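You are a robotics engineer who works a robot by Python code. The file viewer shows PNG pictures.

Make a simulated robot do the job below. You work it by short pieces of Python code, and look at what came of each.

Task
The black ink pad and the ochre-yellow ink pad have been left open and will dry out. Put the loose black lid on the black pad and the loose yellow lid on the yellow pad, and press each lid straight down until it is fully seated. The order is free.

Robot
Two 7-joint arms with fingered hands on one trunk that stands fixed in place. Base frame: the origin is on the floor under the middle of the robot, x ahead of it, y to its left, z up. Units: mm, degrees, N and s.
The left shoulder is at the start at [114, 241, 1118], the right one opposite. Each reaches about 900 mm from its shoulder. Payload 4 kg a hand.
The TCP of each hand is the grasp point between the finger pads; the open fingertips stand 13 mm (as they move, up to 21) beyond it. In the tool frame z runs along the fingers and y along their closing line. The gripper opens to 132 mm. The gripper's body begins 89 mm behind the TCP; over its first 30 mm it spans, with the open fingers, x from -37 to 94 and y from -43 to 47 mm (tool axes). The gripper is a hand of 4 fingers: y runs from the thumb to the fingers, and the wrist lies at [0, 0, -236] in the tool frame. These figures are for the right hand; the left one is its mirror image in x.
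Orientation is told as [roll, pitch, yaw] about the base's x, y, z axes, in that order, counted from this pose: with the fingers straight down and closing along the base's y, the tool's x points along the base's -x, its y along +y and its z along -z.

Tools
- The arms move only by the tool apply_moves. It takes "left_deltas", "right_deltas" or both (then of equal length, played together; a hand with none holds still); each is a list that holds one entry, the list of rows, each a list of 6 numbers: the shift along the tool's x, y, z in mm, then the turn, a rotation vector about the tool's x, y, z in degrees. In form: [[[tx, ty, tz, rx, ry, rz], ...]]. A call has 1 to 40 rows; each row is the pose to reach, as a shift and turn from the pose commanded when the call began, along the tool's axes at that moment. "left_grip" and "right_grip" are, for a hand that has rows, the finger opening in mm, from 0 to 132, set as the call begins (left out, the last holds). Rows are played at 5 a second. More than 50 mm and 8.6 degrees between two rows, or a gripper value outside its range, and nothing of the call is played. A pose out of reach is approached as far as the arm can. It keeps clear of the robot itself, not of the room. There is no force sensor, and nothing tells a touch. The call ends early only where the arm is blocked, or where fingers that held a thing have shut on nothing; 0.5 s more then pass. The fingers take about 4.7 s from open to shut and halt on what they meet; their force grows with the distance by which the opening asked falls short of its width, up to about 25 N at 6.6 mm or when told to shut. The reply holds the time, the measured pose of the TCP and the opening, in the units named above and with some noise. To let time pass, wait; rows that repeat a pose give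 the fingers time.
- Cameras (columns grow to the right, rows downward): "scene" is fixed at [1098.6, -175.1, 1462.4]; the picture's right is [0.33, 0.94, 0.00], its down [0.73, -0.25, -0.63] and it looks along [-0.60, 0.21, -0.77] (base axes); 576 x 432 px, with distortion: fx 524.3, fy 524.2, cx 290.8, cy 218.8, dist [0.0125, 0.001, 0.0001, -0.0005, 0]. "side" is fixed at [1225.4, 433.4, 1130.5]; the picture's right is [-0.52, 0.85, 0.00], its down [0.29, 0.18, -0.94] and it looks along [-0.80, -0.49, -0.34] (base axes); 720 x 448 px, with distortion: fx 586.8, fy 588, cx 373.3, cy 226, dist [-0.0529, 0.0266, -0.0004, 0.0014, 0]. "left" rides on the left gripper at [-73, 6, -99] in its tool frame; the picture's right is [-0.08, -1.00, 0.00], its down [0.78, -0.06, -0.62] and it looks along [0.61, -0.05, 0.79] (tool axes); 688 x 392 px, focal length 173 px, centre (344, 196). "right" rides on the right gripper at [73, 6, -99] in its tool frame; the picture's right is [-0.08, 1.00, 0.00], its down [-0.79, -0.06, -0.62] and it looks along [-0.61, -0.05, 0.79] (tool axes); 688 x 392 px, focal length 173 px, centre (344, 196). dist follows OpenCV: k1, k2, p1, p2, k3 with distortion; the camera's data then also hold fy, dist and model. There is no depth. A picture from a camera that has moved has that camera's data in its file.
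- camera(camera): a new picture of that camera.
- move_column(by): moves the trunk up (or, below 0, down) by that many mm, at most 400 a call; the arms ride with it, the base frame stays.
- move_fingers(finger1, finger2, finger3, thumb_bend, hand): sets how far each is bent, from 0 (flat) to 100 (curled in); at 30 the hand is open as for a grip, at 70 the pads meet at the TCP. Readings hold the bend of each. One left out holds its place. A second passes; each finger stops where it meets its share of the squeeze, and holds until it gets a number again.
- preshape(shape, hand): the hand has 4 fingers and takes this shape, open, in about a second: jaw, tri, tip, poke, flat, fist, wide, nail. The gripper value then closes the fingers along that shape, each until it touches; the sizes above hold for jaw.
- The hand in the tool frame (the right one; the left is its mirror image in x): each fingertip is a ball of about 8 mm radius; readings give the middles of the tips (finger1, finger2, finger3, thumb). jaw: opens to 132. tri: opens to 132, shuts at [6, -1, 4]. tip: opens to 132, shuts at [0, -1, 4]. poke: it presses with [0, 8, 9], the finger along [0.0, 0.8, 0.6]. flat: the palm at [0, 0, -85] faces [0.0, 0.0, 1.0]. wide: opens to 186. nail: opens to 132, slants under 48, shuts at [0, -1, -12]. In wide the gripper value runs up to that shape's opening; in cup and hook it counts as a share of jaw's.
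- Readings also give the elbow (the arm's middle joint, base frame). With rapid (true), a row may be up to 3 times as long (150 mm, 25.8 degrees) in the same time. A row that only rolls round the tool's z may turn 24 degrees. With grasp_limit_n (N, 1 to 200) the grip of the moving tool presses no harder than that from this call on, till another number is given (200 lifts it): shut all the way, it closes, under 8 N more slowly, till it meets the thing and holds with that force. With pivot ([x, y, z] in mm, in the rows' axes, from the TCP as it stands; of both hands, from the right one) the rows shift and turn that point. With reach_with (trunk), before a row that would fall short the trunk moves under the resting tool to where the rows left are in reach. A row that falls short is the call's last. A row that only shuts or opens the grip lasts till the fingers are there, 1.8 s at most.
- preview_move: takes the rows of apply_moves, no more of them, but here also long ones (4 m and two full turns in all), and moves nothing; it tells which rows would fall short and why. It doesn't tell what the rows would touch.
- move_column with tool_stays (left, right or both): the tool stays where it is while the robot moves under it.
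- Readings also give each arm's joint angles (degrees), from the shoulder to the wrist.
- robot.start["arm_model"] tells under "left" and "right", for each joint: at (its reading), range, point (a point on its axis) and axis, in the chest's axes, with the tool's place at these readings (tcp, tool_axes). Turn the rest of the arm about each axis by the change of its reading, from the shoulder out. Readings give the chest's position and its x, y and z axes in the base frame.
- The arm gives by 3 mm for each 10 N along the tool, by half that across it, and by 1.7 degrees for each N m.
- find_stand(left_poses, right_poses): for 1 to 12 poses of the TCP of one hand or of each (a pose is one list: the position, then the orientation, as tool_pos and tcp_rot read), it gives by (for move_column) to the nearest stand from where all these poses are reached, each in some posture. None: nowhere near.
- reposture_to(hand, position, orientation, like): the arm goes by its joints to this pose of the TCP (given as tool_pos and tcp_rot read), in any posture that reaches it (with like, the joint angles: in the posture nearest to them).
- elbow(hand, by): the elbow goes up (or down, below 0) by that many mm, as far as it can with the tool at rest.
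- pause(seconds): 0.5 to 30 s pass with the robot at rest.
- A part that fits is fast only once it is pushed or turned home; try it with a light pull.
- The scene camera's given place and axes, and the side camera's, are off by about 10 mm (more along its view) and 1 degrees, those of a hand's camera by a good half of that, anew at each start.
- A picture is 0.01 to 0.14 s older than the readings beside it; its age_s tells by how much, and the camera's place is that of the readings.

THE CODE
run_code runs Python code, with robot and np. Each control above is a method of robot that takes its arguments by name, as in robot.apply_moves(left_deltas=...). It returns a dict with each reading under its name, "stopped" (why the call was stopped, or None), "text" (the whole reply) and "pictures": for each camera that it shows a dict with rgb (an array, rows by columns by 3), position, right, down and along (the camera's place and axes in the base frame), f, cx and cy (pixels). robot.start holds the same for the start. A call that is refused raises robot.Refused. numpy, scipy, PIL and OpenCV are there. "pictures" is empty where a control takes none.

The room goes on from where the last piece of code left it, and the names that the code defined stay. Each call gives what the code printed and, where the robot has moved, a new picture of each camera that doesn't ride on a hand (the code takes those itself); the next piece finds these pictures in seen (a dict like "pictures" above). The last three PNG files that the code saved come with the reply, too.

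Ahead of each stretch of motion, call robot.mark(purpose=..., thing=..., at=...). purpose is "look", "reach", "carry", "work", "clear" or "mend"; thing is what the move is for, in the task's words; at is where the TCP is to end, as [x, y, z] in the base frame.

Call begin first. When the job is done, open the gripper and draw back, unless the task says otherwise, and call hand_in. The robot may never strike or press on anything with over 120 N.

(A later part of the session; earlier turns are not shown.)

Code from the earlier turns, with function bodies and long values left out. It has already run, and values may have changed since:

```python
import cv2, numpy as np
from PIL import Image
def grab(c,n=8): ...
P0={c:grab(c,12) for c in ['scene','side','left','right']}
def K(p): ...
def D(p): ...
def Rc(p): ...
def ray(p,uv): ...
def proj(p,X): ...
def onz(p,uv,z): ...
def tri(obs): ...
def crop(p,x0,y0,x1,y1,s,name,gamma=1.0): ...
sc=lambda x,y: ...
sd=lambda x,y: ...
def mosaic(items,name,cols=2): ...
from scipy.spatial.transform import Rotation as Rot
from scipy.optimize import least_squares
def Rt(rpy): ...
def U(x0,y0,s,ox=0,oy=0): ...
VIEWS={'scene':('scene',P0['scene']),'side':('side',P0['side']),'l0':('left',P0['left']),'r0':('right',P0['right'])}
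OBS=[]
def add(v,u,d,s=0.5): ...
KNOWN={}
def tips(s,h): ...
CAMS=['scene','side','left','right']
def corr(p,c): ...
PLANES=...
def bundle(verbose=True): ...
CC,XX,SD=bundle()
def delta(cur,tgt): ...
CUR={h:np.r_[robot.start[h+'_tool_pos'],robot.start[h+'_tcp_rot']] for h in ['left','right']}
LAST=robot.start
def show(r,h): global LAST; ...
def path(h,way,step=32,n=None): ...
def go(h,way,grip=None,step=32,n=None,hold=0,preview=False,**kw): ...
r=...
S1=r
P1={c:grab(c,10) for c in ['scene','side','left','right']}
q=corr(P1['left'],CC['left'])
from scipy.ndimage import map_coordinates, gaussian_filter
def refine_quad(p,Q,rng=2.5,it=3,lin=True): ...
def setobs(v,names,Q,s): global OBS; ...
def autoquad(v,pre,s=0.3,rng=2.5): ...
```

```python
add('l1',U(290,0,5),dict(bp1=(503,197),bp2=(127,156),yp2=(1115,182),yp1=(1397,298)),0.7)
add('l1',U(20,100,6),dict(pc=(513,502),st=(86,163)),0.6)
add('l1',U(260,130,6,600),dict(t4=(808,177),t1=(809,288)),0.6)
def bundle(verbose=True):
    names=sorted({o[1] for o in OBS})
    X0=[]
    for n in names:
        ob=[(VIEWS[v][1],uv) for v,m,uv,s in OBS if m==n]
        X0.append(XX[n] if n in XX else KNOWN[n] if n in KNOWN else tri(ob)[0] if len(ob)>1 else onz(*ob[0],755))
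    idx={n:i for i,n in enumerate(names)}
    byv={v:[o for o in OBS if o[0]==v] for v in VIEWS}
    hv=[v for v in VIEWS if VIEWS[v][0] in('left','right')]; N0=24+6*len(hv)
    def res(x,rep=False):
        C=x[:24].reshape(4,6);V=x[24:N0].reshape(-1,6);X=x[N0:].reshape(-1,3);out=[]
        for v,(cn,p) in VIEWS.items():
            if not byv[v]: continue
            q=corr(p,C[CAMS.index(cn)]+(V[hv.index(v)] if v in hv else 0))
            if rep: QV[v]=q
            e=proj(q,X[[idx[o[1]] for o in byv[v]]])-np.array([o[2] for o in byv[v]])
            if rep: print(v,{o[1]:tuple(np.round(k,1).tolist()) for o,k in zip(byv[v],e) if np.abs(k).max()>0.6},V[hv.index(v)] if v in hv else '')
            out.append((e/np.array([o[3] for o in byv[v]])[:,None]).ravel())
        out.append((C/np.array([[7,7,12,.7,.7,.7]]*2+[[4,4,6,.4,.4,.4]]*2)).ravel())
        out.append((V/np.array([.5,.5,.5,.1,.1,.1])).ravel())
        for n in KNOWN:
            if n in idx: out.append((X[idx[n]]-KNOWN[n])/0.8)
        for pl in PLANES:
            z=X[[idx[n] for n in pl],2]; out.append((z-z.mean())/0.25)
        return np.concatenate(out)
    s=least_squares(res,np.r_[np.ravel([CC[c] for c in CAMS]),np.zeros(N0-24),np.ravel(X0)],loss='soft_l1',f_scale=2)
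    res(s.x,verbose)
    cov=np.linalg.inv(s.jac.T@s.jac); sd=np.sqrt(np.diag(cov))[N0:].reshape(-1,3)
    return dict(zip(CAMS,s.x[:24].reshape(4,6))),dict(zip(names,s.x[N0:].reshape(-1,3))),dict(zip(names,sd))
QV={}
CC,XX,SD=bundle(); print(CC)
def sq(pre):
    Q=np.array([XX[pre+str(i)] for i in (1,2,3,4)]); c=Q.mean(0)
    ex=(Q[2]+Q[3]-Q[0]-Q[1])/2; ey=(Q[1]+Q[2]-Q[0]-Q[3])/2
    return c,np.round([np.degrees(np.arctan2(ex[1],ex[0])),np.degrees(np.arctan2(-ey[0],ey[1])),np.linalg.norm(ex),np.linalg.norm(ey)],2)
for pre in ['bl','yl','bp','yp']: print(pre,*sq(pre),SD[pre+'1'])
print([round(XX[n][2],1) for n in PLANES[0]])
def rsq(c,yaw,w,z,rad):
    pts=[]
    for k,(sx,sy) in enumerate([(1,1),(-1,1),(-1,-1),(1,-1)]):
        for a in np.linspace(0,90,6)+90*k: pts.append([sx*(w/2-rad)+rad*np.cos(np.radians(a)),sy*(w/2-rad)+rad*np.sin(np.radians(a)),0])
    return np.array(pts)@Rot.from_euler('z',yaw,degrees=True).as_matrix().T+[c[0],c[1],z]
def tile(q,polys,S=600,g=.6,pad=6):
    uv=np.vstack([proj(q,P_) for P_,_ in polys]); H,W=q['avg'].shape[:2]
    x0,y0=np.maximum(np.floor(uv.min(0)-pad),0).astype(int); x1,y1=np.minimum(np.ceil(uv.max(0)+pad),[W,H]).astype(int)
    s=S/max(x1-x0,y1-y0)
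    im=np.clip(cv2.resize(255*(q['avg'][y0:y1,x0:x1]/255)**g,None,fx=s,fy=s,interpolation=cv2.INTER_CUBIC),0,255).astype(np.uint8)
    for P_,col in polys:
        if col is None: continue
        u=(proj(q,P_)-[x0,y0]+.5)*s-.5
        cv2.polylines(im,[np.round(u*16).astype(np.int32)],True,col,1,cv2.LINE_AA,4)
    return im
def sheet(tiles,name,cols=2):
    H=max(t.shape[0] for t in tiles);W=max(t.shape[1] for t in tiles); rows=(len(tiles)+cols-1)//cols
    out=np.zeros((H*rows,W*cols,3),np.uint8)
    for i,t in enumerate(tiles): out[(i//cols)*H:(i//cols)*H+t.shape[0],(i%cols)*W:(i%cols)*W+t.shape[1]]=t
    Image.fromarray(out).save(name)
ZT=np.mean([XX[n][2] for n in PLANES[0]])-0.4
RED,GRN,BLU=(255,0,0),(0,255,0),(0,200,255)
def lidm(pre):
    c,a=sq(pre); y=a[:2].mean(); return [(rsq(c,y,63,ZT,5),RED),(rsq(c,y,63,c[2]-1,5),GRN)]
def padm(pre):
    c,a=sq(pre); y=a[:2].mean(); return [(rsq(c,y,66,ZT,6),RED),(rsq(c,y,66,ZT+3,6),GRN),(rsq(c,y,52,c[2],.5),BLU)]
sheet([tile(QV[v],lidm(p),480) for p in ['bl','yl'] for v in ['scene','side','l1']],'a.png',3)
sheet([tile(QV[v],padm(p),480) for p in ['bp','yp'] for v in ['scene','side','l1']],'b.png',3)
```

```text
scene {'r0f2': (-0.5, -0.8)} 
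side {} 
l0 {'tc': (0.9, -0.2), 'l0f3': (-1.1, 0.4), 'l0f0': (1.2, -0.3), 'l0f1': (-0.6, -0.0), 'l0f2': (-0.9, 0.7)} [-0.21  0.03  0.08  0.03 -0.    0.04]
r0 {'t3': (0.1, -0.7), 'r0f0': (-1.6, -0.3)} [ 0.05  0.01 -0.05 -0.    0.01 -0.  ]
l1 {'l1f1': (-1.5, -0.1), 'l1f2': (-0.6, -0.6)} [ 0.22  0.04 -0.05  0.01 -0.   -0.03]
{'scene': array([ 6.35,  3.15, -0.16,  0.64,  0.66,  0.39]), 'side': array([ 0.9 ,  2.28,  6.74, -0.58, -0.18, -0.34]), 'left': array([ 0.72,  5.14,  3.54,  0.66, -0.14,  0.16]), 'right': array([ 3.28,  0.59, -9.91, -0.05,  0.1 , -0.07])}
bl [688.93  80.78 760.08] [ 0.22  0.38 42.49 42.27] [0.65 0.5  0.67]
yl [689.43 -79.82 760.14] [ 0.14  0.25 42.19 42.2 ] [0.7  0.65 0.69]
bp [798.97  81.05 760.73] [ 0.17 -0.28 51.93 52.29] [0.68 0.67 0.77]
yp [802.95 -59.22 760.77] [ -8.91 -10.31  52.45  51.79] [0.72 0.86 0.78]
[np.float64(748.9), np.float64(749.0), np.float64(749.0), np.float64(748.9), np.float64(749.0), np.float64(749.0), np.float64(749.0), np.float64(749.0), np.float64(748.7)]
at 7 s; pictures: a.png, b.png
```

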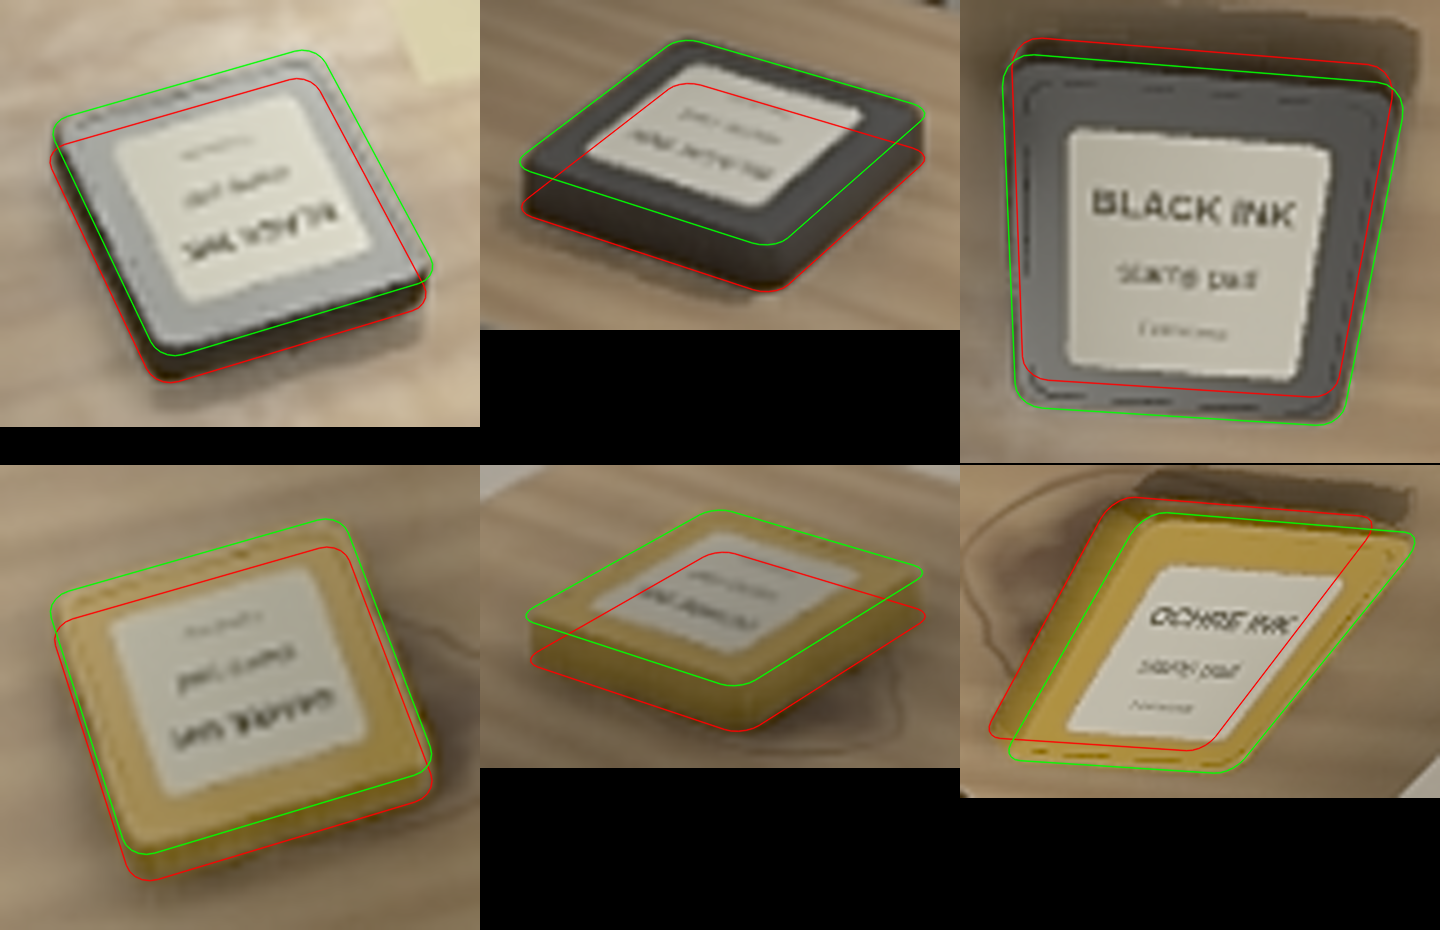

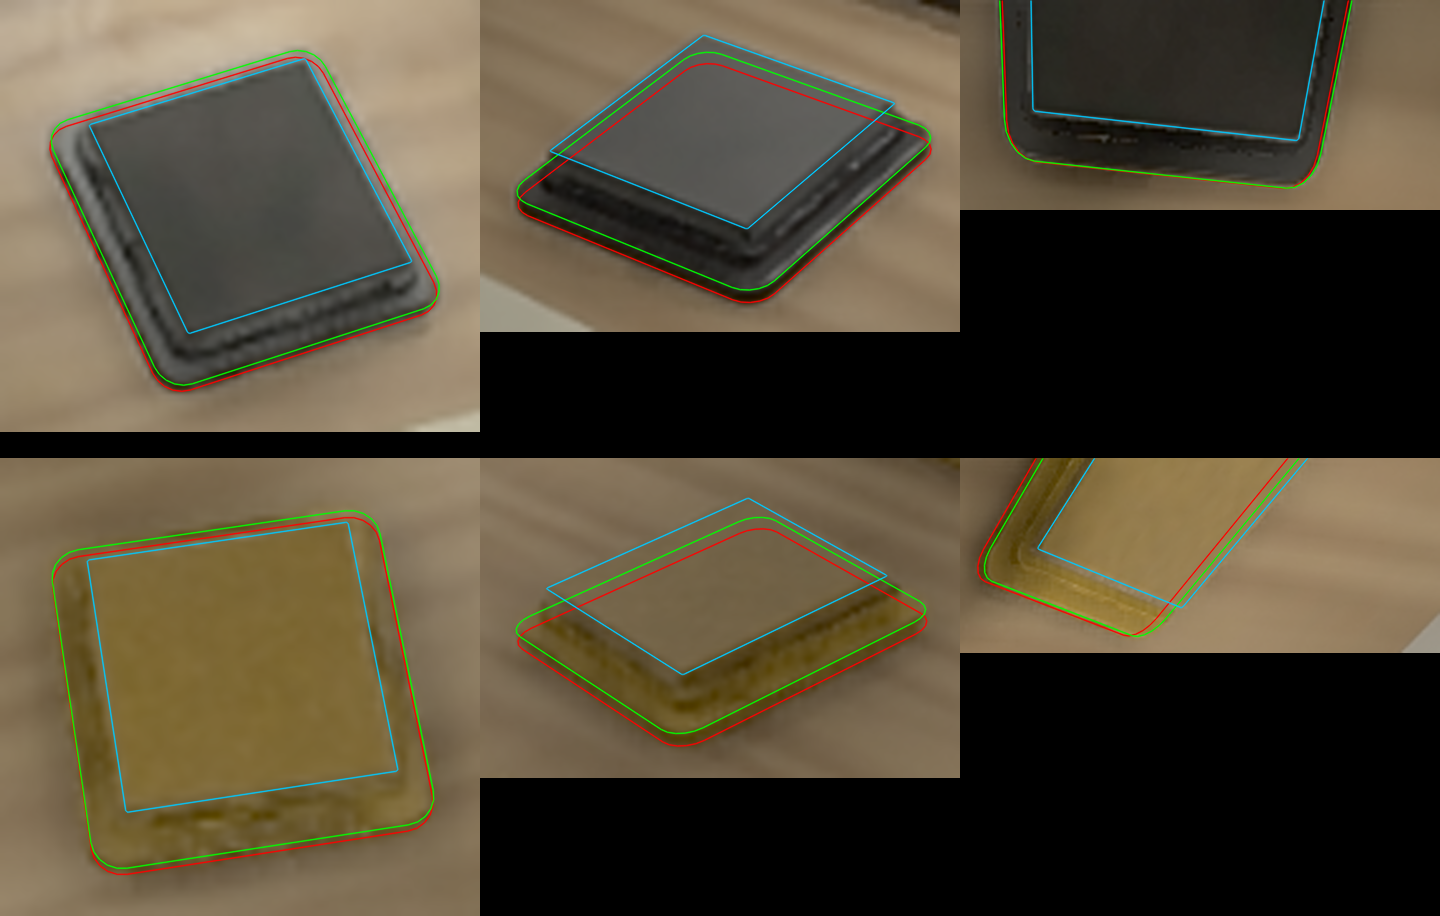

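```python
go('left',[[689,81,763,0.8,0,0.3],[700,81,790,0.8,0,0.3],[799,81,790,0.8,0,0],[799,81,755,0.8,0,0]],preview=True)
robot.mark(purpose='reach',thing='black lid',at=[689,81,763])
r=go('left',[[689,81.2,764.5,0.8,0,0.3]],step=18)
P2={c:grab(c,8) for c in ['scene','side','left']}; S2=r
print(tips(r,'left'))
mosaic([(P2['side'],295,290,120,80,8,.6),(P2['left'],230,90,240,160,4,.6)],'c.png',1)
```

```text
every row is in reach
left fingertips at the last pose, as now bent (base frame): [[822.0, 131.0, 750.0], [799.0, 131.0, 750.0], [776.0, 131.0, 750.0], [799.0, 28.0, 749.0]]
t 8.1 stopped None left [688.3, 80.4, 764.6] [0.7, -0.3, 0.4] w 84.3 tips [[-23.1, 51.2, 5.2], [-0.4, 51.3, 4.4], [22.9, 50.7, 4.9], [0.0, -52.2, 4.4]] q [163.5, 10.2, 42.0, 90.6, -49.0, -57.3, 143.0] trunk [-2.0, 350.0] [192.8, -1.2, 992.1]
[[711.07 131.82 760.15]
 [688.36 131.75 760.83]
 [665.07 131.   760.2 ]
 [688.69  28.26 759.56]]
at 8 s; pictures: scene, side, c.png
```

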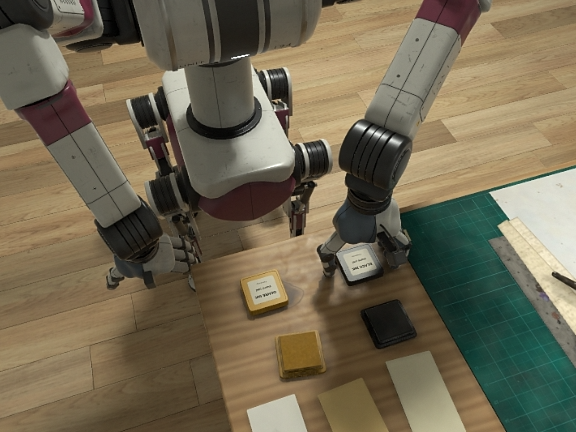

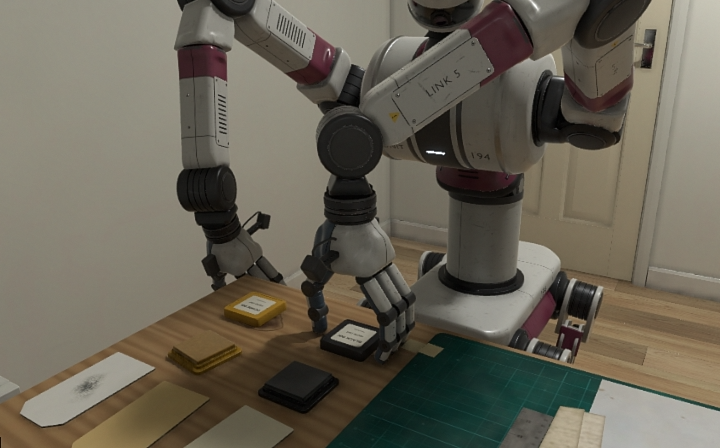

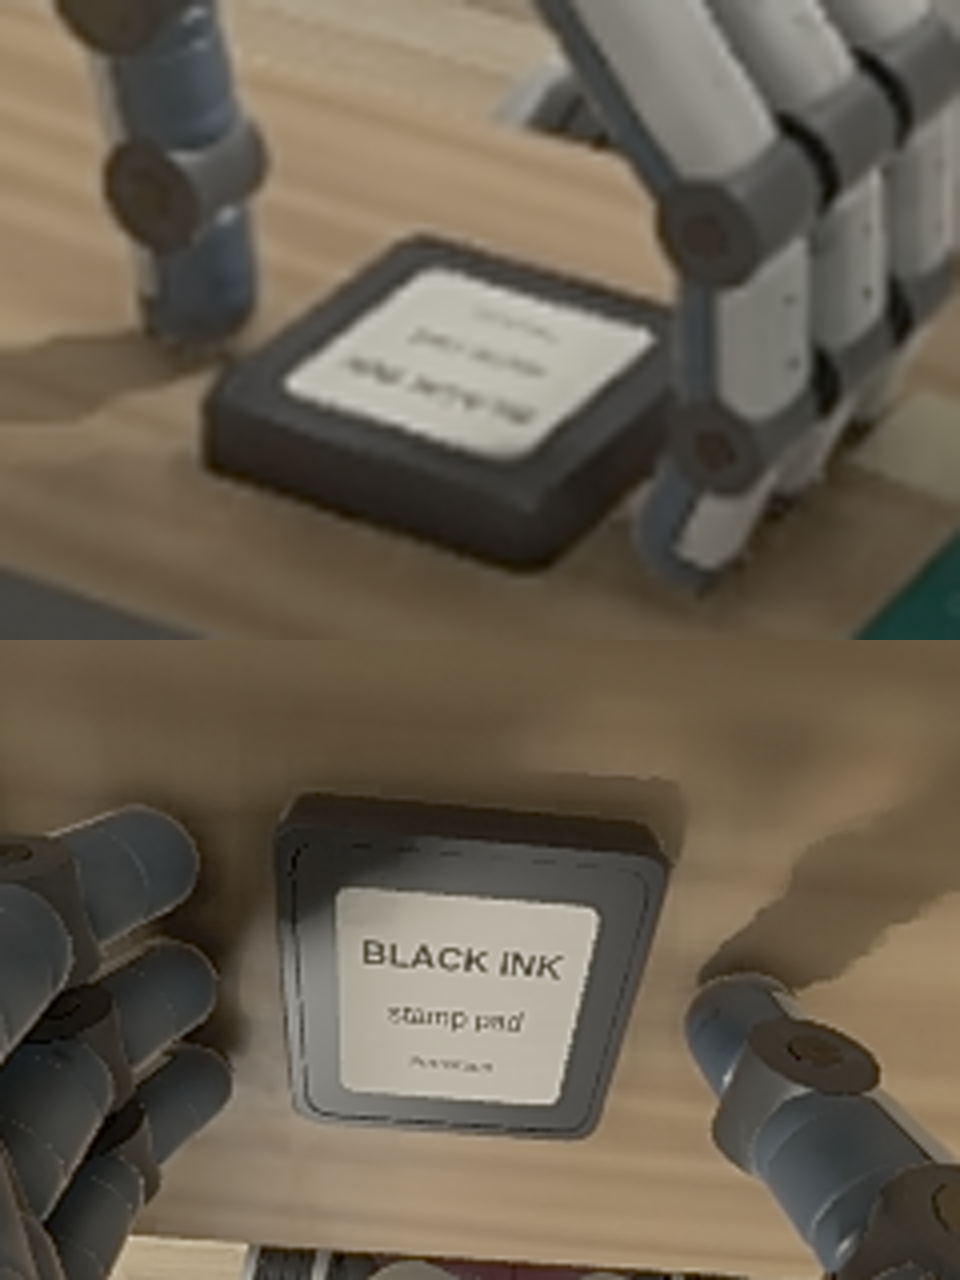

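```python
VIEWS['l2']=('left',P2['left']); autoquad('l2','bl',rng=4)
r=go('left',[[689.4,81.8,762.3,0.8,0,0.2]],grip=0,n=2,hold=7,grasp_limit_n=15)
P3={c:grab(c,8) for c in ['scene','side','left']}; S3=r
print(tips(r,'left'), r['left_bend'])
mosaic([(P3['side'],295,290,120,80,8,.6),(P3['left'],230,90,240,160,4,.6)],'c.png',1)
```

```text
l2 bl [ 0.31  2.56 -0.11  2.25 -0.18  2.38  0.9   2.55]
t 10.4 stopped None left [688.7, 82.1, 764.3] [0.9, -0.3, 0.4] w 61.2 tips [[-23.3, 29.6, 5.1], [-0.2, 30.8, 5.4], [22.7, 30.7, 5.3], [-0.3, -51.4, 3.4]] q [163.6, 10.2, 41.9, 90.6, -49.0, -57.3, 142.9] trunk [-2.0, 350.0] [192.5, -1.0, 992.1]
[[711.82 111.94 759.79]
 [688.71 112.98 759.39]
 [665.81 112.72 759.36]
 [689.38  30.76 760.09]] [57.0, 57.0, 56.0, 46.0]
at 10 s; pictures: scene, side, c.png
```

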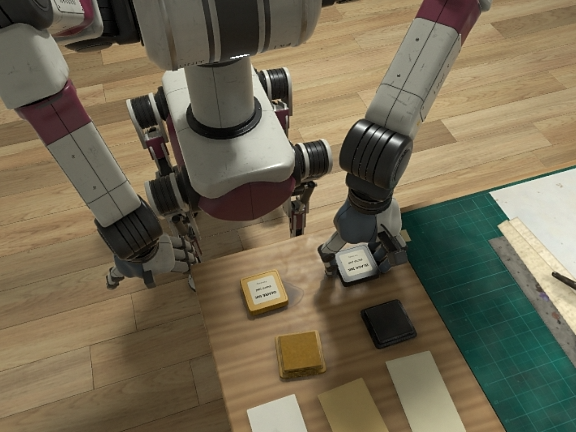

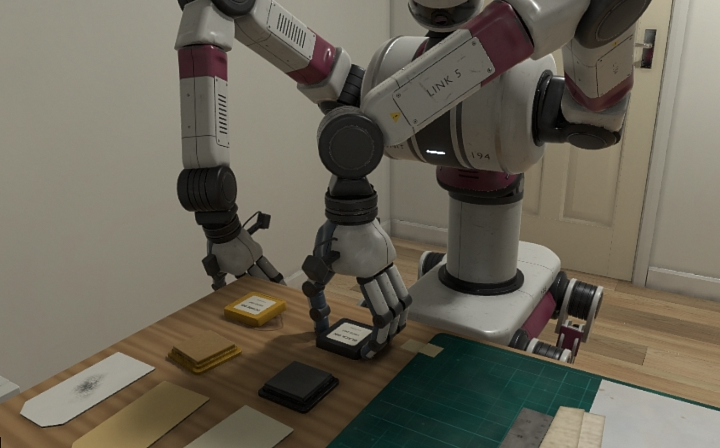

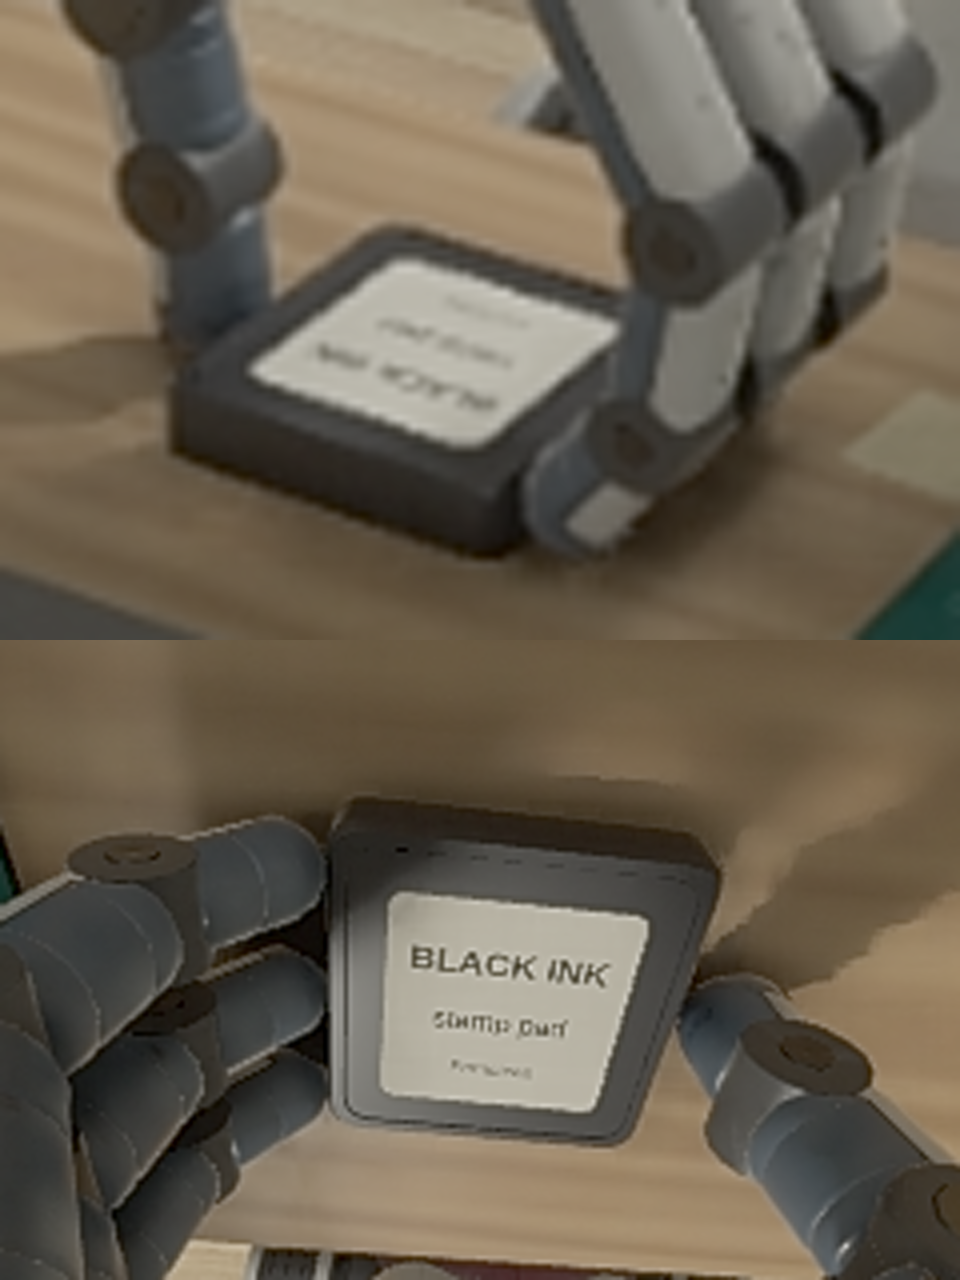

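```python
CC,XX,SD=bundle(); print(CC)
for pre in ['bl','yl','bp','yp']: print(pre,*sq(pre),SD[pre+'1'])
ZT=np.mean([XX[n][2] for n in PLANES[0]])-0.4; print(ZT)
LW=np.mean([sq('bl')[1][2:],sq('yl')[1][2:]])
LAB=np.array([[-1,-1,0],[-1,1,0],[1,1,0],[1,-1,0]])*LW/2
def labpts(x): return LAB@Rot.from_euler('xyz',x[3:],degrees=True).as_matrix().T+x[:3]
def lidpose(PP,cams,x0,rng=3):
    x0=np.array(x0,float); qs={c:corr(PP[c],CC[c]) for c in cams}
    Qs={c:refine_quad(PP[c],proj(qs[c],labpts(x0)),rng if c in('left','right') else 2.5) for c in cams}
    f=lambda x:np.concatenate([(proj(qs[c],labpts(x))-Qs[c]).ravel() for c in cams])
    s=least_squares(f,x0); print(cams,'lid',s.x,'rms',np.sqrt(np.mean(s.fun**2)).round(2)); return s.x
for cams in [['left'],['side'],['left','side']]: L3=lidpose(P3,cams,[689,72,761,0,0,0])
robot.mark(purpose='carry',thing='black lid',at=[799,90,783])
r=go('left',[[690,81.8,788,0.8,0,0.2]],n=4)
P4={c:grab(c,8) for c in ['scene','side','left']}; S4=r
mosaic([(P4['side'],295,275,120,80,8,.6),(P4['left'],230,90,240,160,4,.6)],'c.png',1)
```

```text
scene {'r0f2': (-0.6, -0.7)} 
side {} 
l0 {'tc': (0.9, -0.2), 'l0f3': (-1.0, 0.7), 'l0f0': (1.0, 0.1), 'l0f1': (-0.8, 0.4), 'l0f2': (-1.1, 1.2)} [-0.17  0.21  0.01  0.04 -0.01  0.02]
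r0 {'t3': (0.1, -0.7), 'r0f0': (-1.7, -0.3)} [ 0.05  0.01 -0.05 -0.    0.01 -0.  ]
l1 {'l1f1': (-1.5, -0.1), 'l1f2': (-0.6, -0.7)} [ 0.27  0.57 -0.34  0.05  0.   -0.03]
l2 {} [-0.08 -0.84  0.35 -0.06  0.    0.02]
{'scene': array([6.98, 3.27, 0.28, 0.62, 0.7 , 0.38]), 'side': array([ 1.01,  2.44,  7.32, -0.6 , -0.17, -0.35]), 'left': array([ 0.59,  4.49,  3.92,  0.69, -0.18,  0.14]), 'right': array([ 3.36,  0.59, -9.91, -0.05,  0.09, -0.08])}
bl [688.81  80.74 760.31] [ 0.15  0.29 42.52 42.38] [0.64 0.48 0.66]
yl [689.32 -79.7  760.36] [ 0.18  0.25 42.16 42.18] [0.69 0.65 0.68]
bp [798.76  81.05 760.89] [ 0.19 -0.28 51.93 52.24] [0.67 0.67 0.76]
yp [802.74 -59.09 760.93] [ -8.93 -10.31  52.43  51.75] [0.71 0.85 0.77]
748.7353585331903
['left'] lid [687.26  73.12 758.08  10.48   4.72  -7.48] rms 2.02
['side'] lid [683.7   71.1  756.95  -0.01   0.47  -1.05] rms 0.03
['left', 'side'] lid [687.37  73.36 758.72   5.36   3.1   -5.66] rms 1.83
t 11.6 stopped None left [690.5, 81.7, 785.6] [0.8, -0.3, 0.4] w 56.8 tips [[-23.0, 25.9, 5.1], [0.2, 26.7, 5.0], [22.9, 27.3, 5.4], [-0.1, -49.4, 2.6]] q [165.1, 11.0, 43.6, 89.9, -48.3, -60.2, 142.3] trunk [-2.0, 350.0] [193.0, -1.1, 992.0]
at 12 s; pictures: scene, side, c.png
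```

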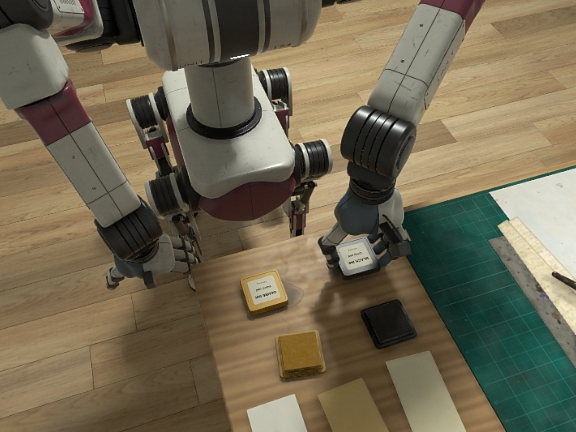

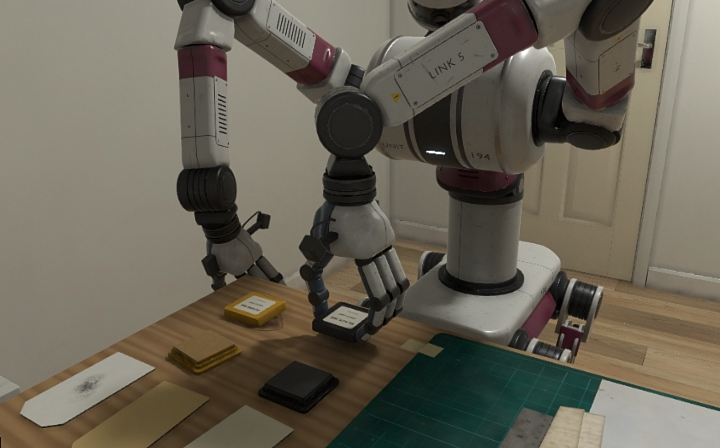

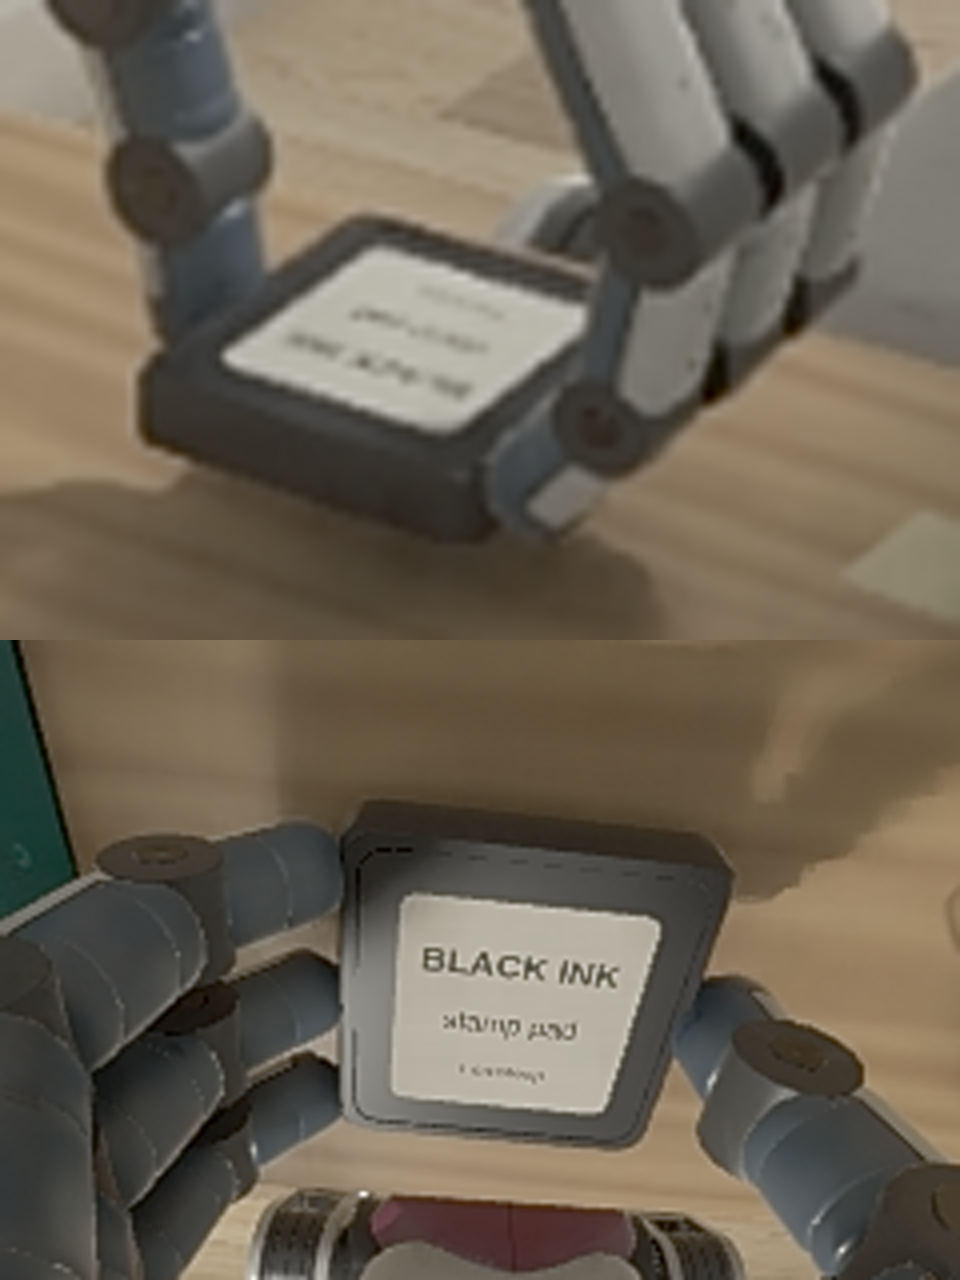

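```python
def lidpose(PP,cams,x0,rng=3,Q0=None):
    x0=np.array(x0,float); qs={c:corr(PP[c],CC[c]) for c in cams}
    Qs={c:refine_quad(PP[c],Q0[c] if Q0 and c in Q0 else proj(qs[c],labpts(x0)),rng if c in('left','right') else 2.5) for c in cams}
    f=lambda x:np.concatenate([(proj(qs[c],labpts(x))-Qs[c]).ravel() for c in cams])
    s=least_squares(f,x0); print(cams,'lid',s.x,'rms',np.sqrt(np.mean(s.fun**2)).round(2)); return s.x
u=U(230,90,4,0,640)
for cams in [['left'],['left','side'],['left','side','scene']]: L2=lidpose(P2,cams,[688,80.7,761,0,0,0])
for cams in [['left'],['left','side'],['left','side','scene']]: L3=lidpose(P3,cams,[688,72,761,0,0,0],Q0={'left':[u(592,1115),u(378,1093),u(388,890),u(651,915)]})
for cams in [['left'],['left','side'],['left','side','scene'],['side','scene']]: L4=lidpose(P4,cams,[690,71,783,0,0,0],Q0={'left':[u(602,1116),u(390,1094),u(401,892),u(663,916)]})
sheet([tile(corr(P4[c],CC[c]),[(labpts(L4),RED)],480,pad=20) for c in ['scene','side','left']],'a.png',3)
```

```text
['left'] lid [688.66  80.61 761.83  -0.02   0.07   0.12] rms 0.08
['left', 'side'] lid [688.01  80.52 760.4    0.01   0.63   0.09] rms 0.37
['left', 'side', 'scene'] lid [688.21  80.58 760.51  -0.05   0.45   0.16] rms 0.36
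['left'] lid [689.16  75.31 761.22   0.25   0.18  -0.97] rms 0.04
['left', 'side'] lid [689.18  75.22 761.05   0.26   0.23  -0.99] rms 0.21
['left', 'side', 'scene'] lid [688.56  74.8  760.26  -0.25  -0.15  -0.21] rms 1.12
['left'] lid [690.64  71.18 784.3   -0.24   0.83  -0.92] rms 0.05
['left', 'side'] lid [690.11  71.12 783.37  -0.51   1.08  -0.91] rms 0.24
['left', 'side', 'scene'] lid [689.89  70.93 783.05  -0.83   0.58  -0.31] rms 0.87
['side', 'scene'] lid [689.37  70.59 782.51  -1.07  -0.37   0.76] rms 0.96
at 12 s; pictures: a.png
```

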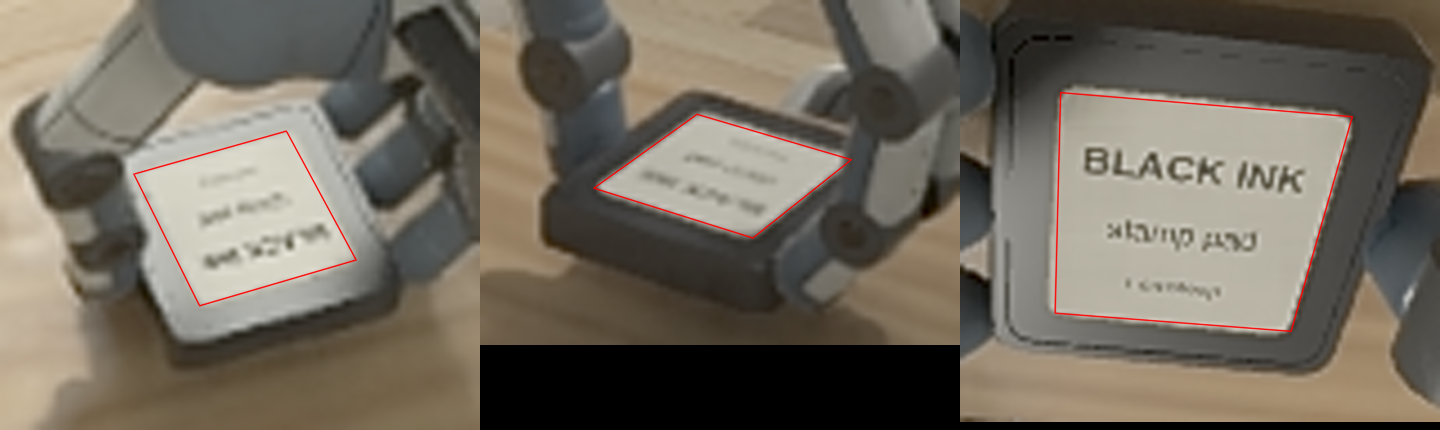

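```python
robot.mark(purpose='carry',thing='black lid',at=[799,92,781])
r=go('left',[[755,88,789,1.0,-0.5,0.8],[798.7,91.7,781.5,1.1,-0.8,1.1]],step=22)
P5={c:grab(c,10) for c in ['scene','side','left']}; S5=r
def lid_guess(L,Sa,Sb,h):
    Ra,Rb=Rt(Sa[h+'_tcp_rot']),Rt(Sb[h+'_tcp_rot']); M=Rb@Ra.T
    return np.r_[M@(L[:3]-Sa[h+'_tool_pos'])+Sb[h+'_tool_pos'],Rot.from_matrix(M@Rot.from_euler('xyz',L[3:],degrees=True).as_matrix()).as_euler('xyz',degrees=True)]
L4=np.array([690.4,71.15,783.9,-.3,.8,-.9])
for cams in [['left'],['left','side']]: L5=lidpose(P5,cams,lid_guess(L4,S4,S5,'left'))
def lidpolys(L):
    R=Rot.from_euler('xyz',L[3:],degrees=True).as_matrix()
    return [(rsq([0,0],0,62.4,-11.7,5)@R.T+L[:3],(255,255,0)),(labpts(L),(255,0,255))]
pl=lidpolys(L5)+padm('bp')
sheet([tile(corr(P5[c],CC[c]),[(a,b if k else None) for a,b in pl],480,pad=12) for k in (0,1) for c in ['scene','side','left']],'a.png',3)
```

```text
t 13.7 stopped None left [799.3, 91.1, 780.1] [1.3, -1.1, 0.9] w 56.8 tips [[-23.0, 25.9, 5.1], [0.2, 26.7, 5.0], [22.9, 27.3, 5.4], [-0.1, -49.4, 2.6]] q [152.8, 4.3, 44.0, 57.7, -45.6, -71.2, 126.7] trunk [-2.0, 350.0] [192.9, -0.3, 990.7]
['left'] lid [797.48  81.5  778.19   0.27  -0.24  -0.35] rms 0.04
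['left', 'side'] lid [796.7   81.09 775.97   0.02   0.59  -0.21] rms 0.72
at 14 s; pictures: scene, side, a.png
```

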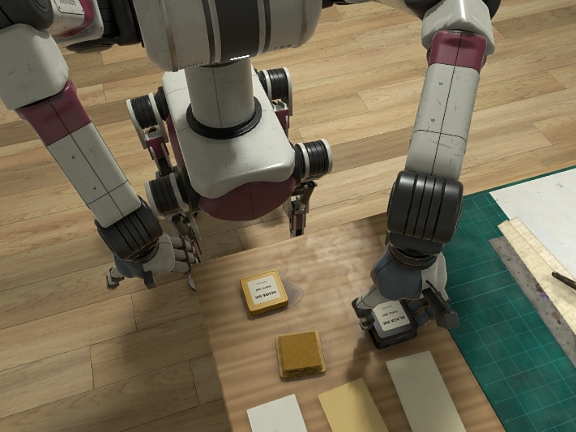

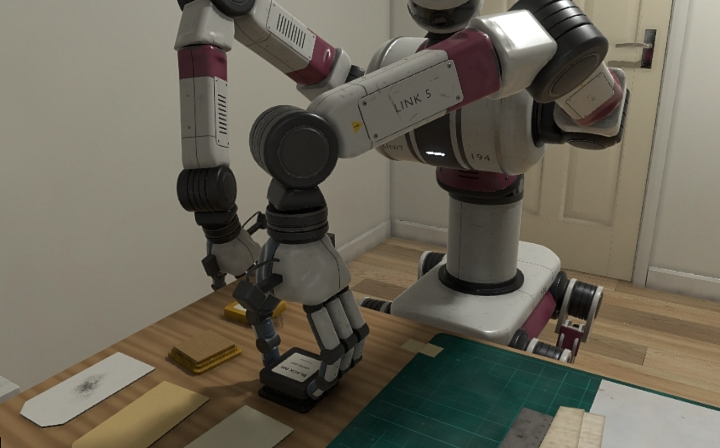

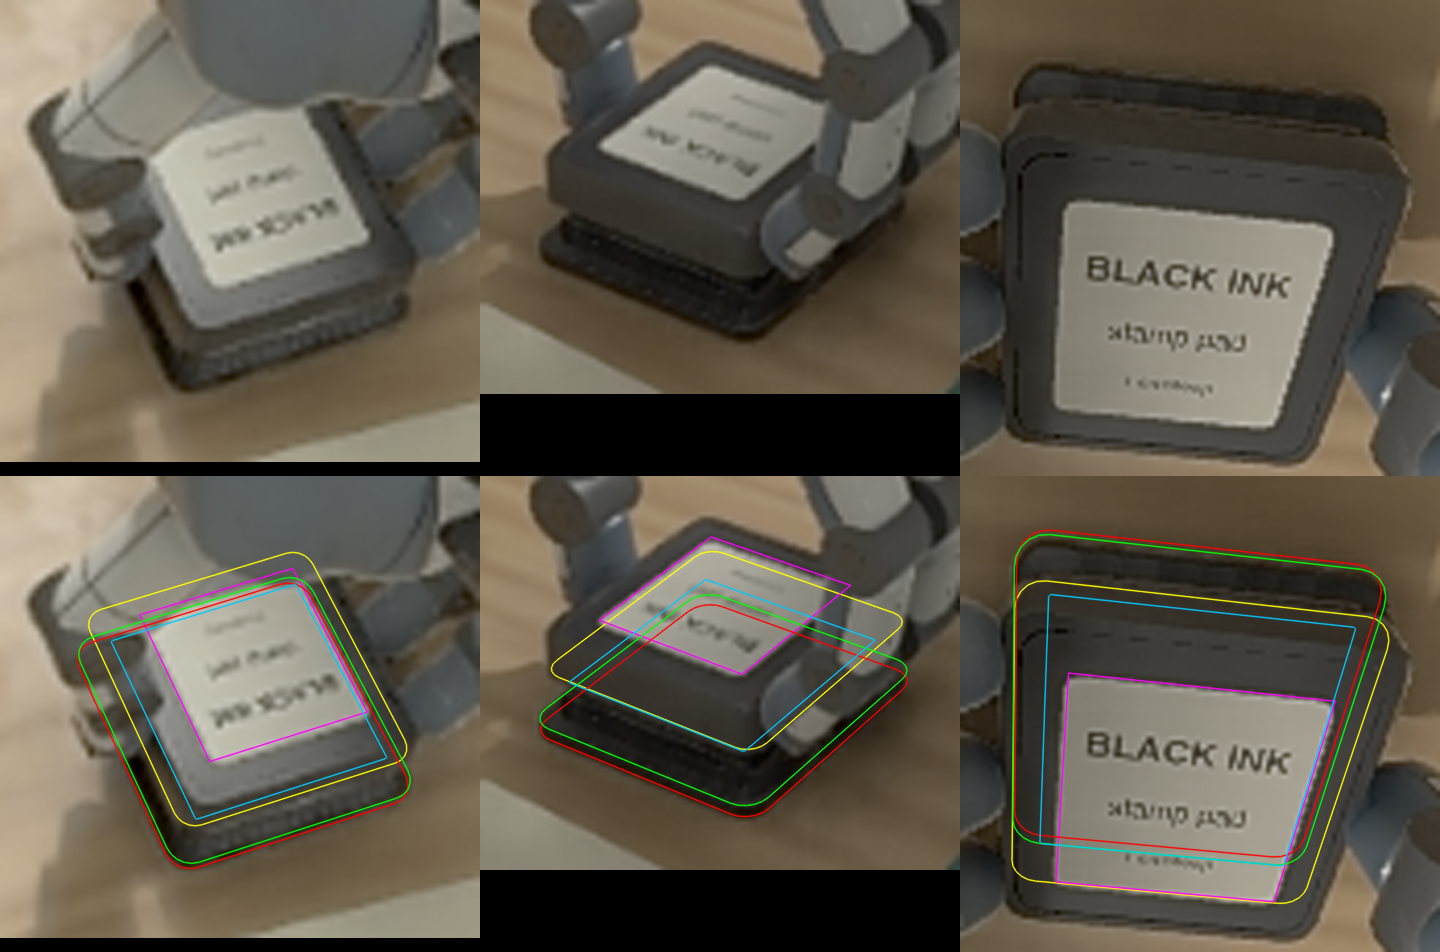

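```python
def edge_meas(q,A,B,rng=2.0,lin=True):
    im=q['avg']/255.
    if lin: im=im**2.2
    a,b=proj(q,[A,B]); t=(b-a)/np.linalg.norm(b-a); nn=np.array([-t[1],t[0]])
    offs=np.arange(-rng-1,rng+1.01,.1); c=a+np.linspace(0,1,16)[:,None]*(b-a)
    G=c[:,None,:]+offs[None,:,None]*nn
    pr=np.stack([map_coordinates(im[...,k],[G[...,1],G[...,0]],order=1,mode='nearest').mean(0) for k in range(3)],1)
    g=np.linalg.norm(gaussian_filter(pr,(5,0),order=(1,0),mode='nearest'),axis=1); g[:10]=0;g[-10:]=0
    k=g.argmax(); dk=0.5*(g[k-1]-g[k+1])/(g[k-1]-2*g[k]+g[k+1])
    return c.mean(0)+(offs[k]+.1*dk)*nn,nn,offs[k]+.1*dk
SEG=[(.1,.3),(.3,.5),(.5,.7),(.7,.9)]
def lidfix(PP,x0,use,prior=None,rng=2.5):
    x=np.array(x0,float); qs={c:corr(PP[c],CC[c]) for c in use}
    for it in range(3):
        Pt=labpts(x); M=[]
        for c in use:
            for e,k in use[c]:
                A,B=Pt[e],Pt[(e+1)%4]; lo,hi=SEG[k]
                m,nn,_=edge_meas(qs[c],A+lo*(B-A),A+hi*(B-A),rng if it==0 else 1.3); M.append((c,e,(lo+hi)/2,m,nn))
        def f(x):
            Pt=labpts(x); o=[nn@(proj(qs[c],Pt[e]+u*(Pt[(e+1)%4]-Pt[e]))[0]-m)/0.15 for c,e,u,m,nn in M]
            return np.r_[o,(x[3:]-x0[3:])/(prior or 50)]
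        s=least_squares(f,x,loss='cauchy',f_scale=1.5); x=s.x
    print('fixed cams lid',x,'res',np.round(s.fun[:-3]*.15,1)); return x
ALL=[(e,k) for e in range(4) for k in range(4)]
useL={'side':[(0,0),(0,1),(1,2),(1,3)]+[(e,k) for e in (2,3) for k in range(4)],'scene':[(e,k) for e in (1,2,3) for k in range(4)]}
F5=lidfix(P5,L5,useL,prior=0.7)
F4=lidfix(P4,L4,{'side':ALL,'scene':ALL},prior=0.7)
F0=lidfix(P0,np.r_[sq('bl')[0],0,0,0],{'side':ALL,'scene':ALL},prior=0.7)
def recam(PP,h,F):
    q=corr(PP[h],CC[h]); Q=refine_quad(PP[h],proj(q,labpts(F)),5)
    s=least_squares(lambda c:np.r_[(proj(corr(q,c),labpts(F))-Q).ravel()/.2,c/[2,2,2,.15,.15,.15]],np.zeros(6)); print('cam shift',s.x); return corr(q,s.x)
q5=recam(P5,'left',F5)
pl=lidpolys(F5)+padm('bp')
sheet([tile(q5,pl,700,pad=12),tile(corr(P5['side'],CC['side']),pl,700,pad=8)],'a.png',2)
crop(P5['left'],0,0,688,392,2,'b.png',.8)
```

```text
fixed cams lid [798.23  81.57 775.96   0.17  -0.49  -0.29] res [-0.  -0.  -0.1 -0.1  0.  -0.   0.  -0.1 -0.1  0.  -0.   0.  -0.1 -0.
 -0.  -0.1  0.   0.  -0.  -0.  -0.1 -0.1 -0.1 -0.1]
fixed cams lid [690.1   71.24 783.16  -0.2    0.51  -0.92] res [ 0.1  0.1 -0.1 -0.  -0.1 -0.  -0.  -0.  -0.   0.1 -0.1 -0.  -0.2 -0.1
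 -0.1  0.  -0.  -0.1 -0.1 -0.1 -0.1 -0.1 -0.1 -0.1 -0.1  0.  -0.1 -0.
 -0.  -0.  -0.2 -0.2]
fixed cams lid [688.8   80.72 760.25   0.23   0.06   0.1 ] res [ 0.1  0.  -0.1 -0.  -0.1 -0.  -0.  -0.  -0.   0.1 -0.  -0.  -0.1 -0.1
 -0.1  0.  -0.1  0.   0.  -0.1 -0.  -0.  -0.  -0.1  0.  -0.  -0.2  0.1
 -0.  -0.1 -0.1 -0. ]
cam shift [ 0.03 -1.85  1.35 -0.05 -0.02  0.  ]
at 14 s; pictures: a.png, b.png
```

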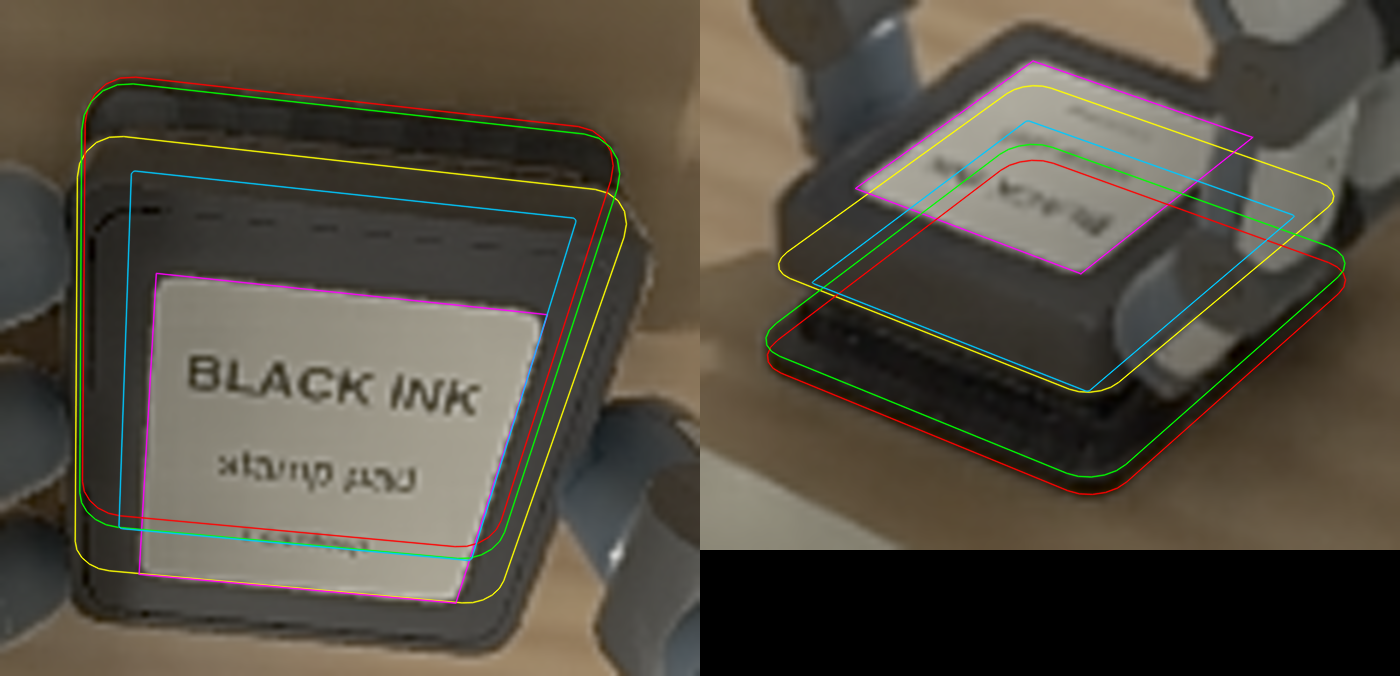

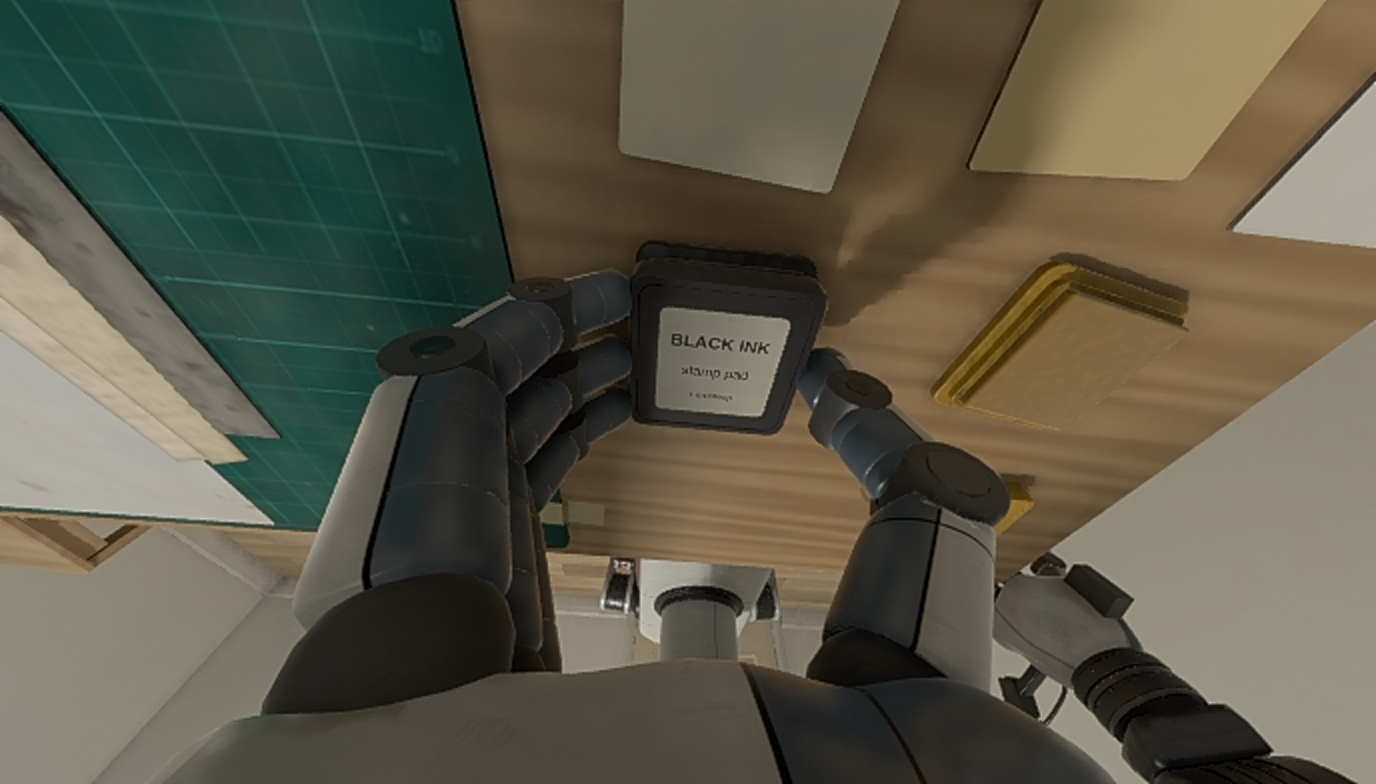

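```python
robot.mark(purpose='carry',thing='black lid',at=[799,91,769])
r=go('left',[[799.2,91.3,777.5,1.0,-0.45,1.3],[799.2,91.3,769.5,1.0,-0.45,1.3]],n=5)
P6={c:grab(c,10) for c in ['scene','side','left']}; S6=r
g=lid_guess(F5,S5,S6,'left'); L6=lidpose(P6,['left'],lid_guess(np.array([798.3,81.4,778.2,.2,-.2,-.3]),S5,S6,'left'),rng=5)
F6=lidfix(P6,np.r_[g[:3],L6[3:]],useL,prior=.7)
pl=lidpolys(F6)+padm('bp')
sheet([tile(corr(P6[c],CC[c]),[(a,b if k else None) for a,b in pl],480,pad=12) for k in (0,1) for c in ['scene','side','left']],'a.png',3)
```

```text
t 14.8 stopped None left [798.8, 90.0, 769.1] [1.3, -0.7, 1.4] w 56.8 tips [[-23.0, 25.9, 5.1], [0.2, 26.7, 5.0], [22.9, 27.3, 5.4], [-0.1, -49.4, 2.6]] q [151.6, 3.7, 43.5, 56.8, -45.4, -70.8, 126.9] trunk [-2.0, 350.0] [192.6, -0.3, 990.8]
['left'] lid [799.55  81.22 768.44   0.35   0.03   0.02] rms 0.04
fixed cams lid [799.16  81.04 765.8    0.32   0.16   0.04] res [-0.1  0.1 -0.1 -0.   0.   0.  -0.   0.  -0.1 -0.   0.   0.  -0.1  0.
 -0.1 -0.1 -0.   0.1 -0.1  0.  -0.1 -0.1 -0.1 -0.1]
at 15 s; pictures: scene, side, a.png
```

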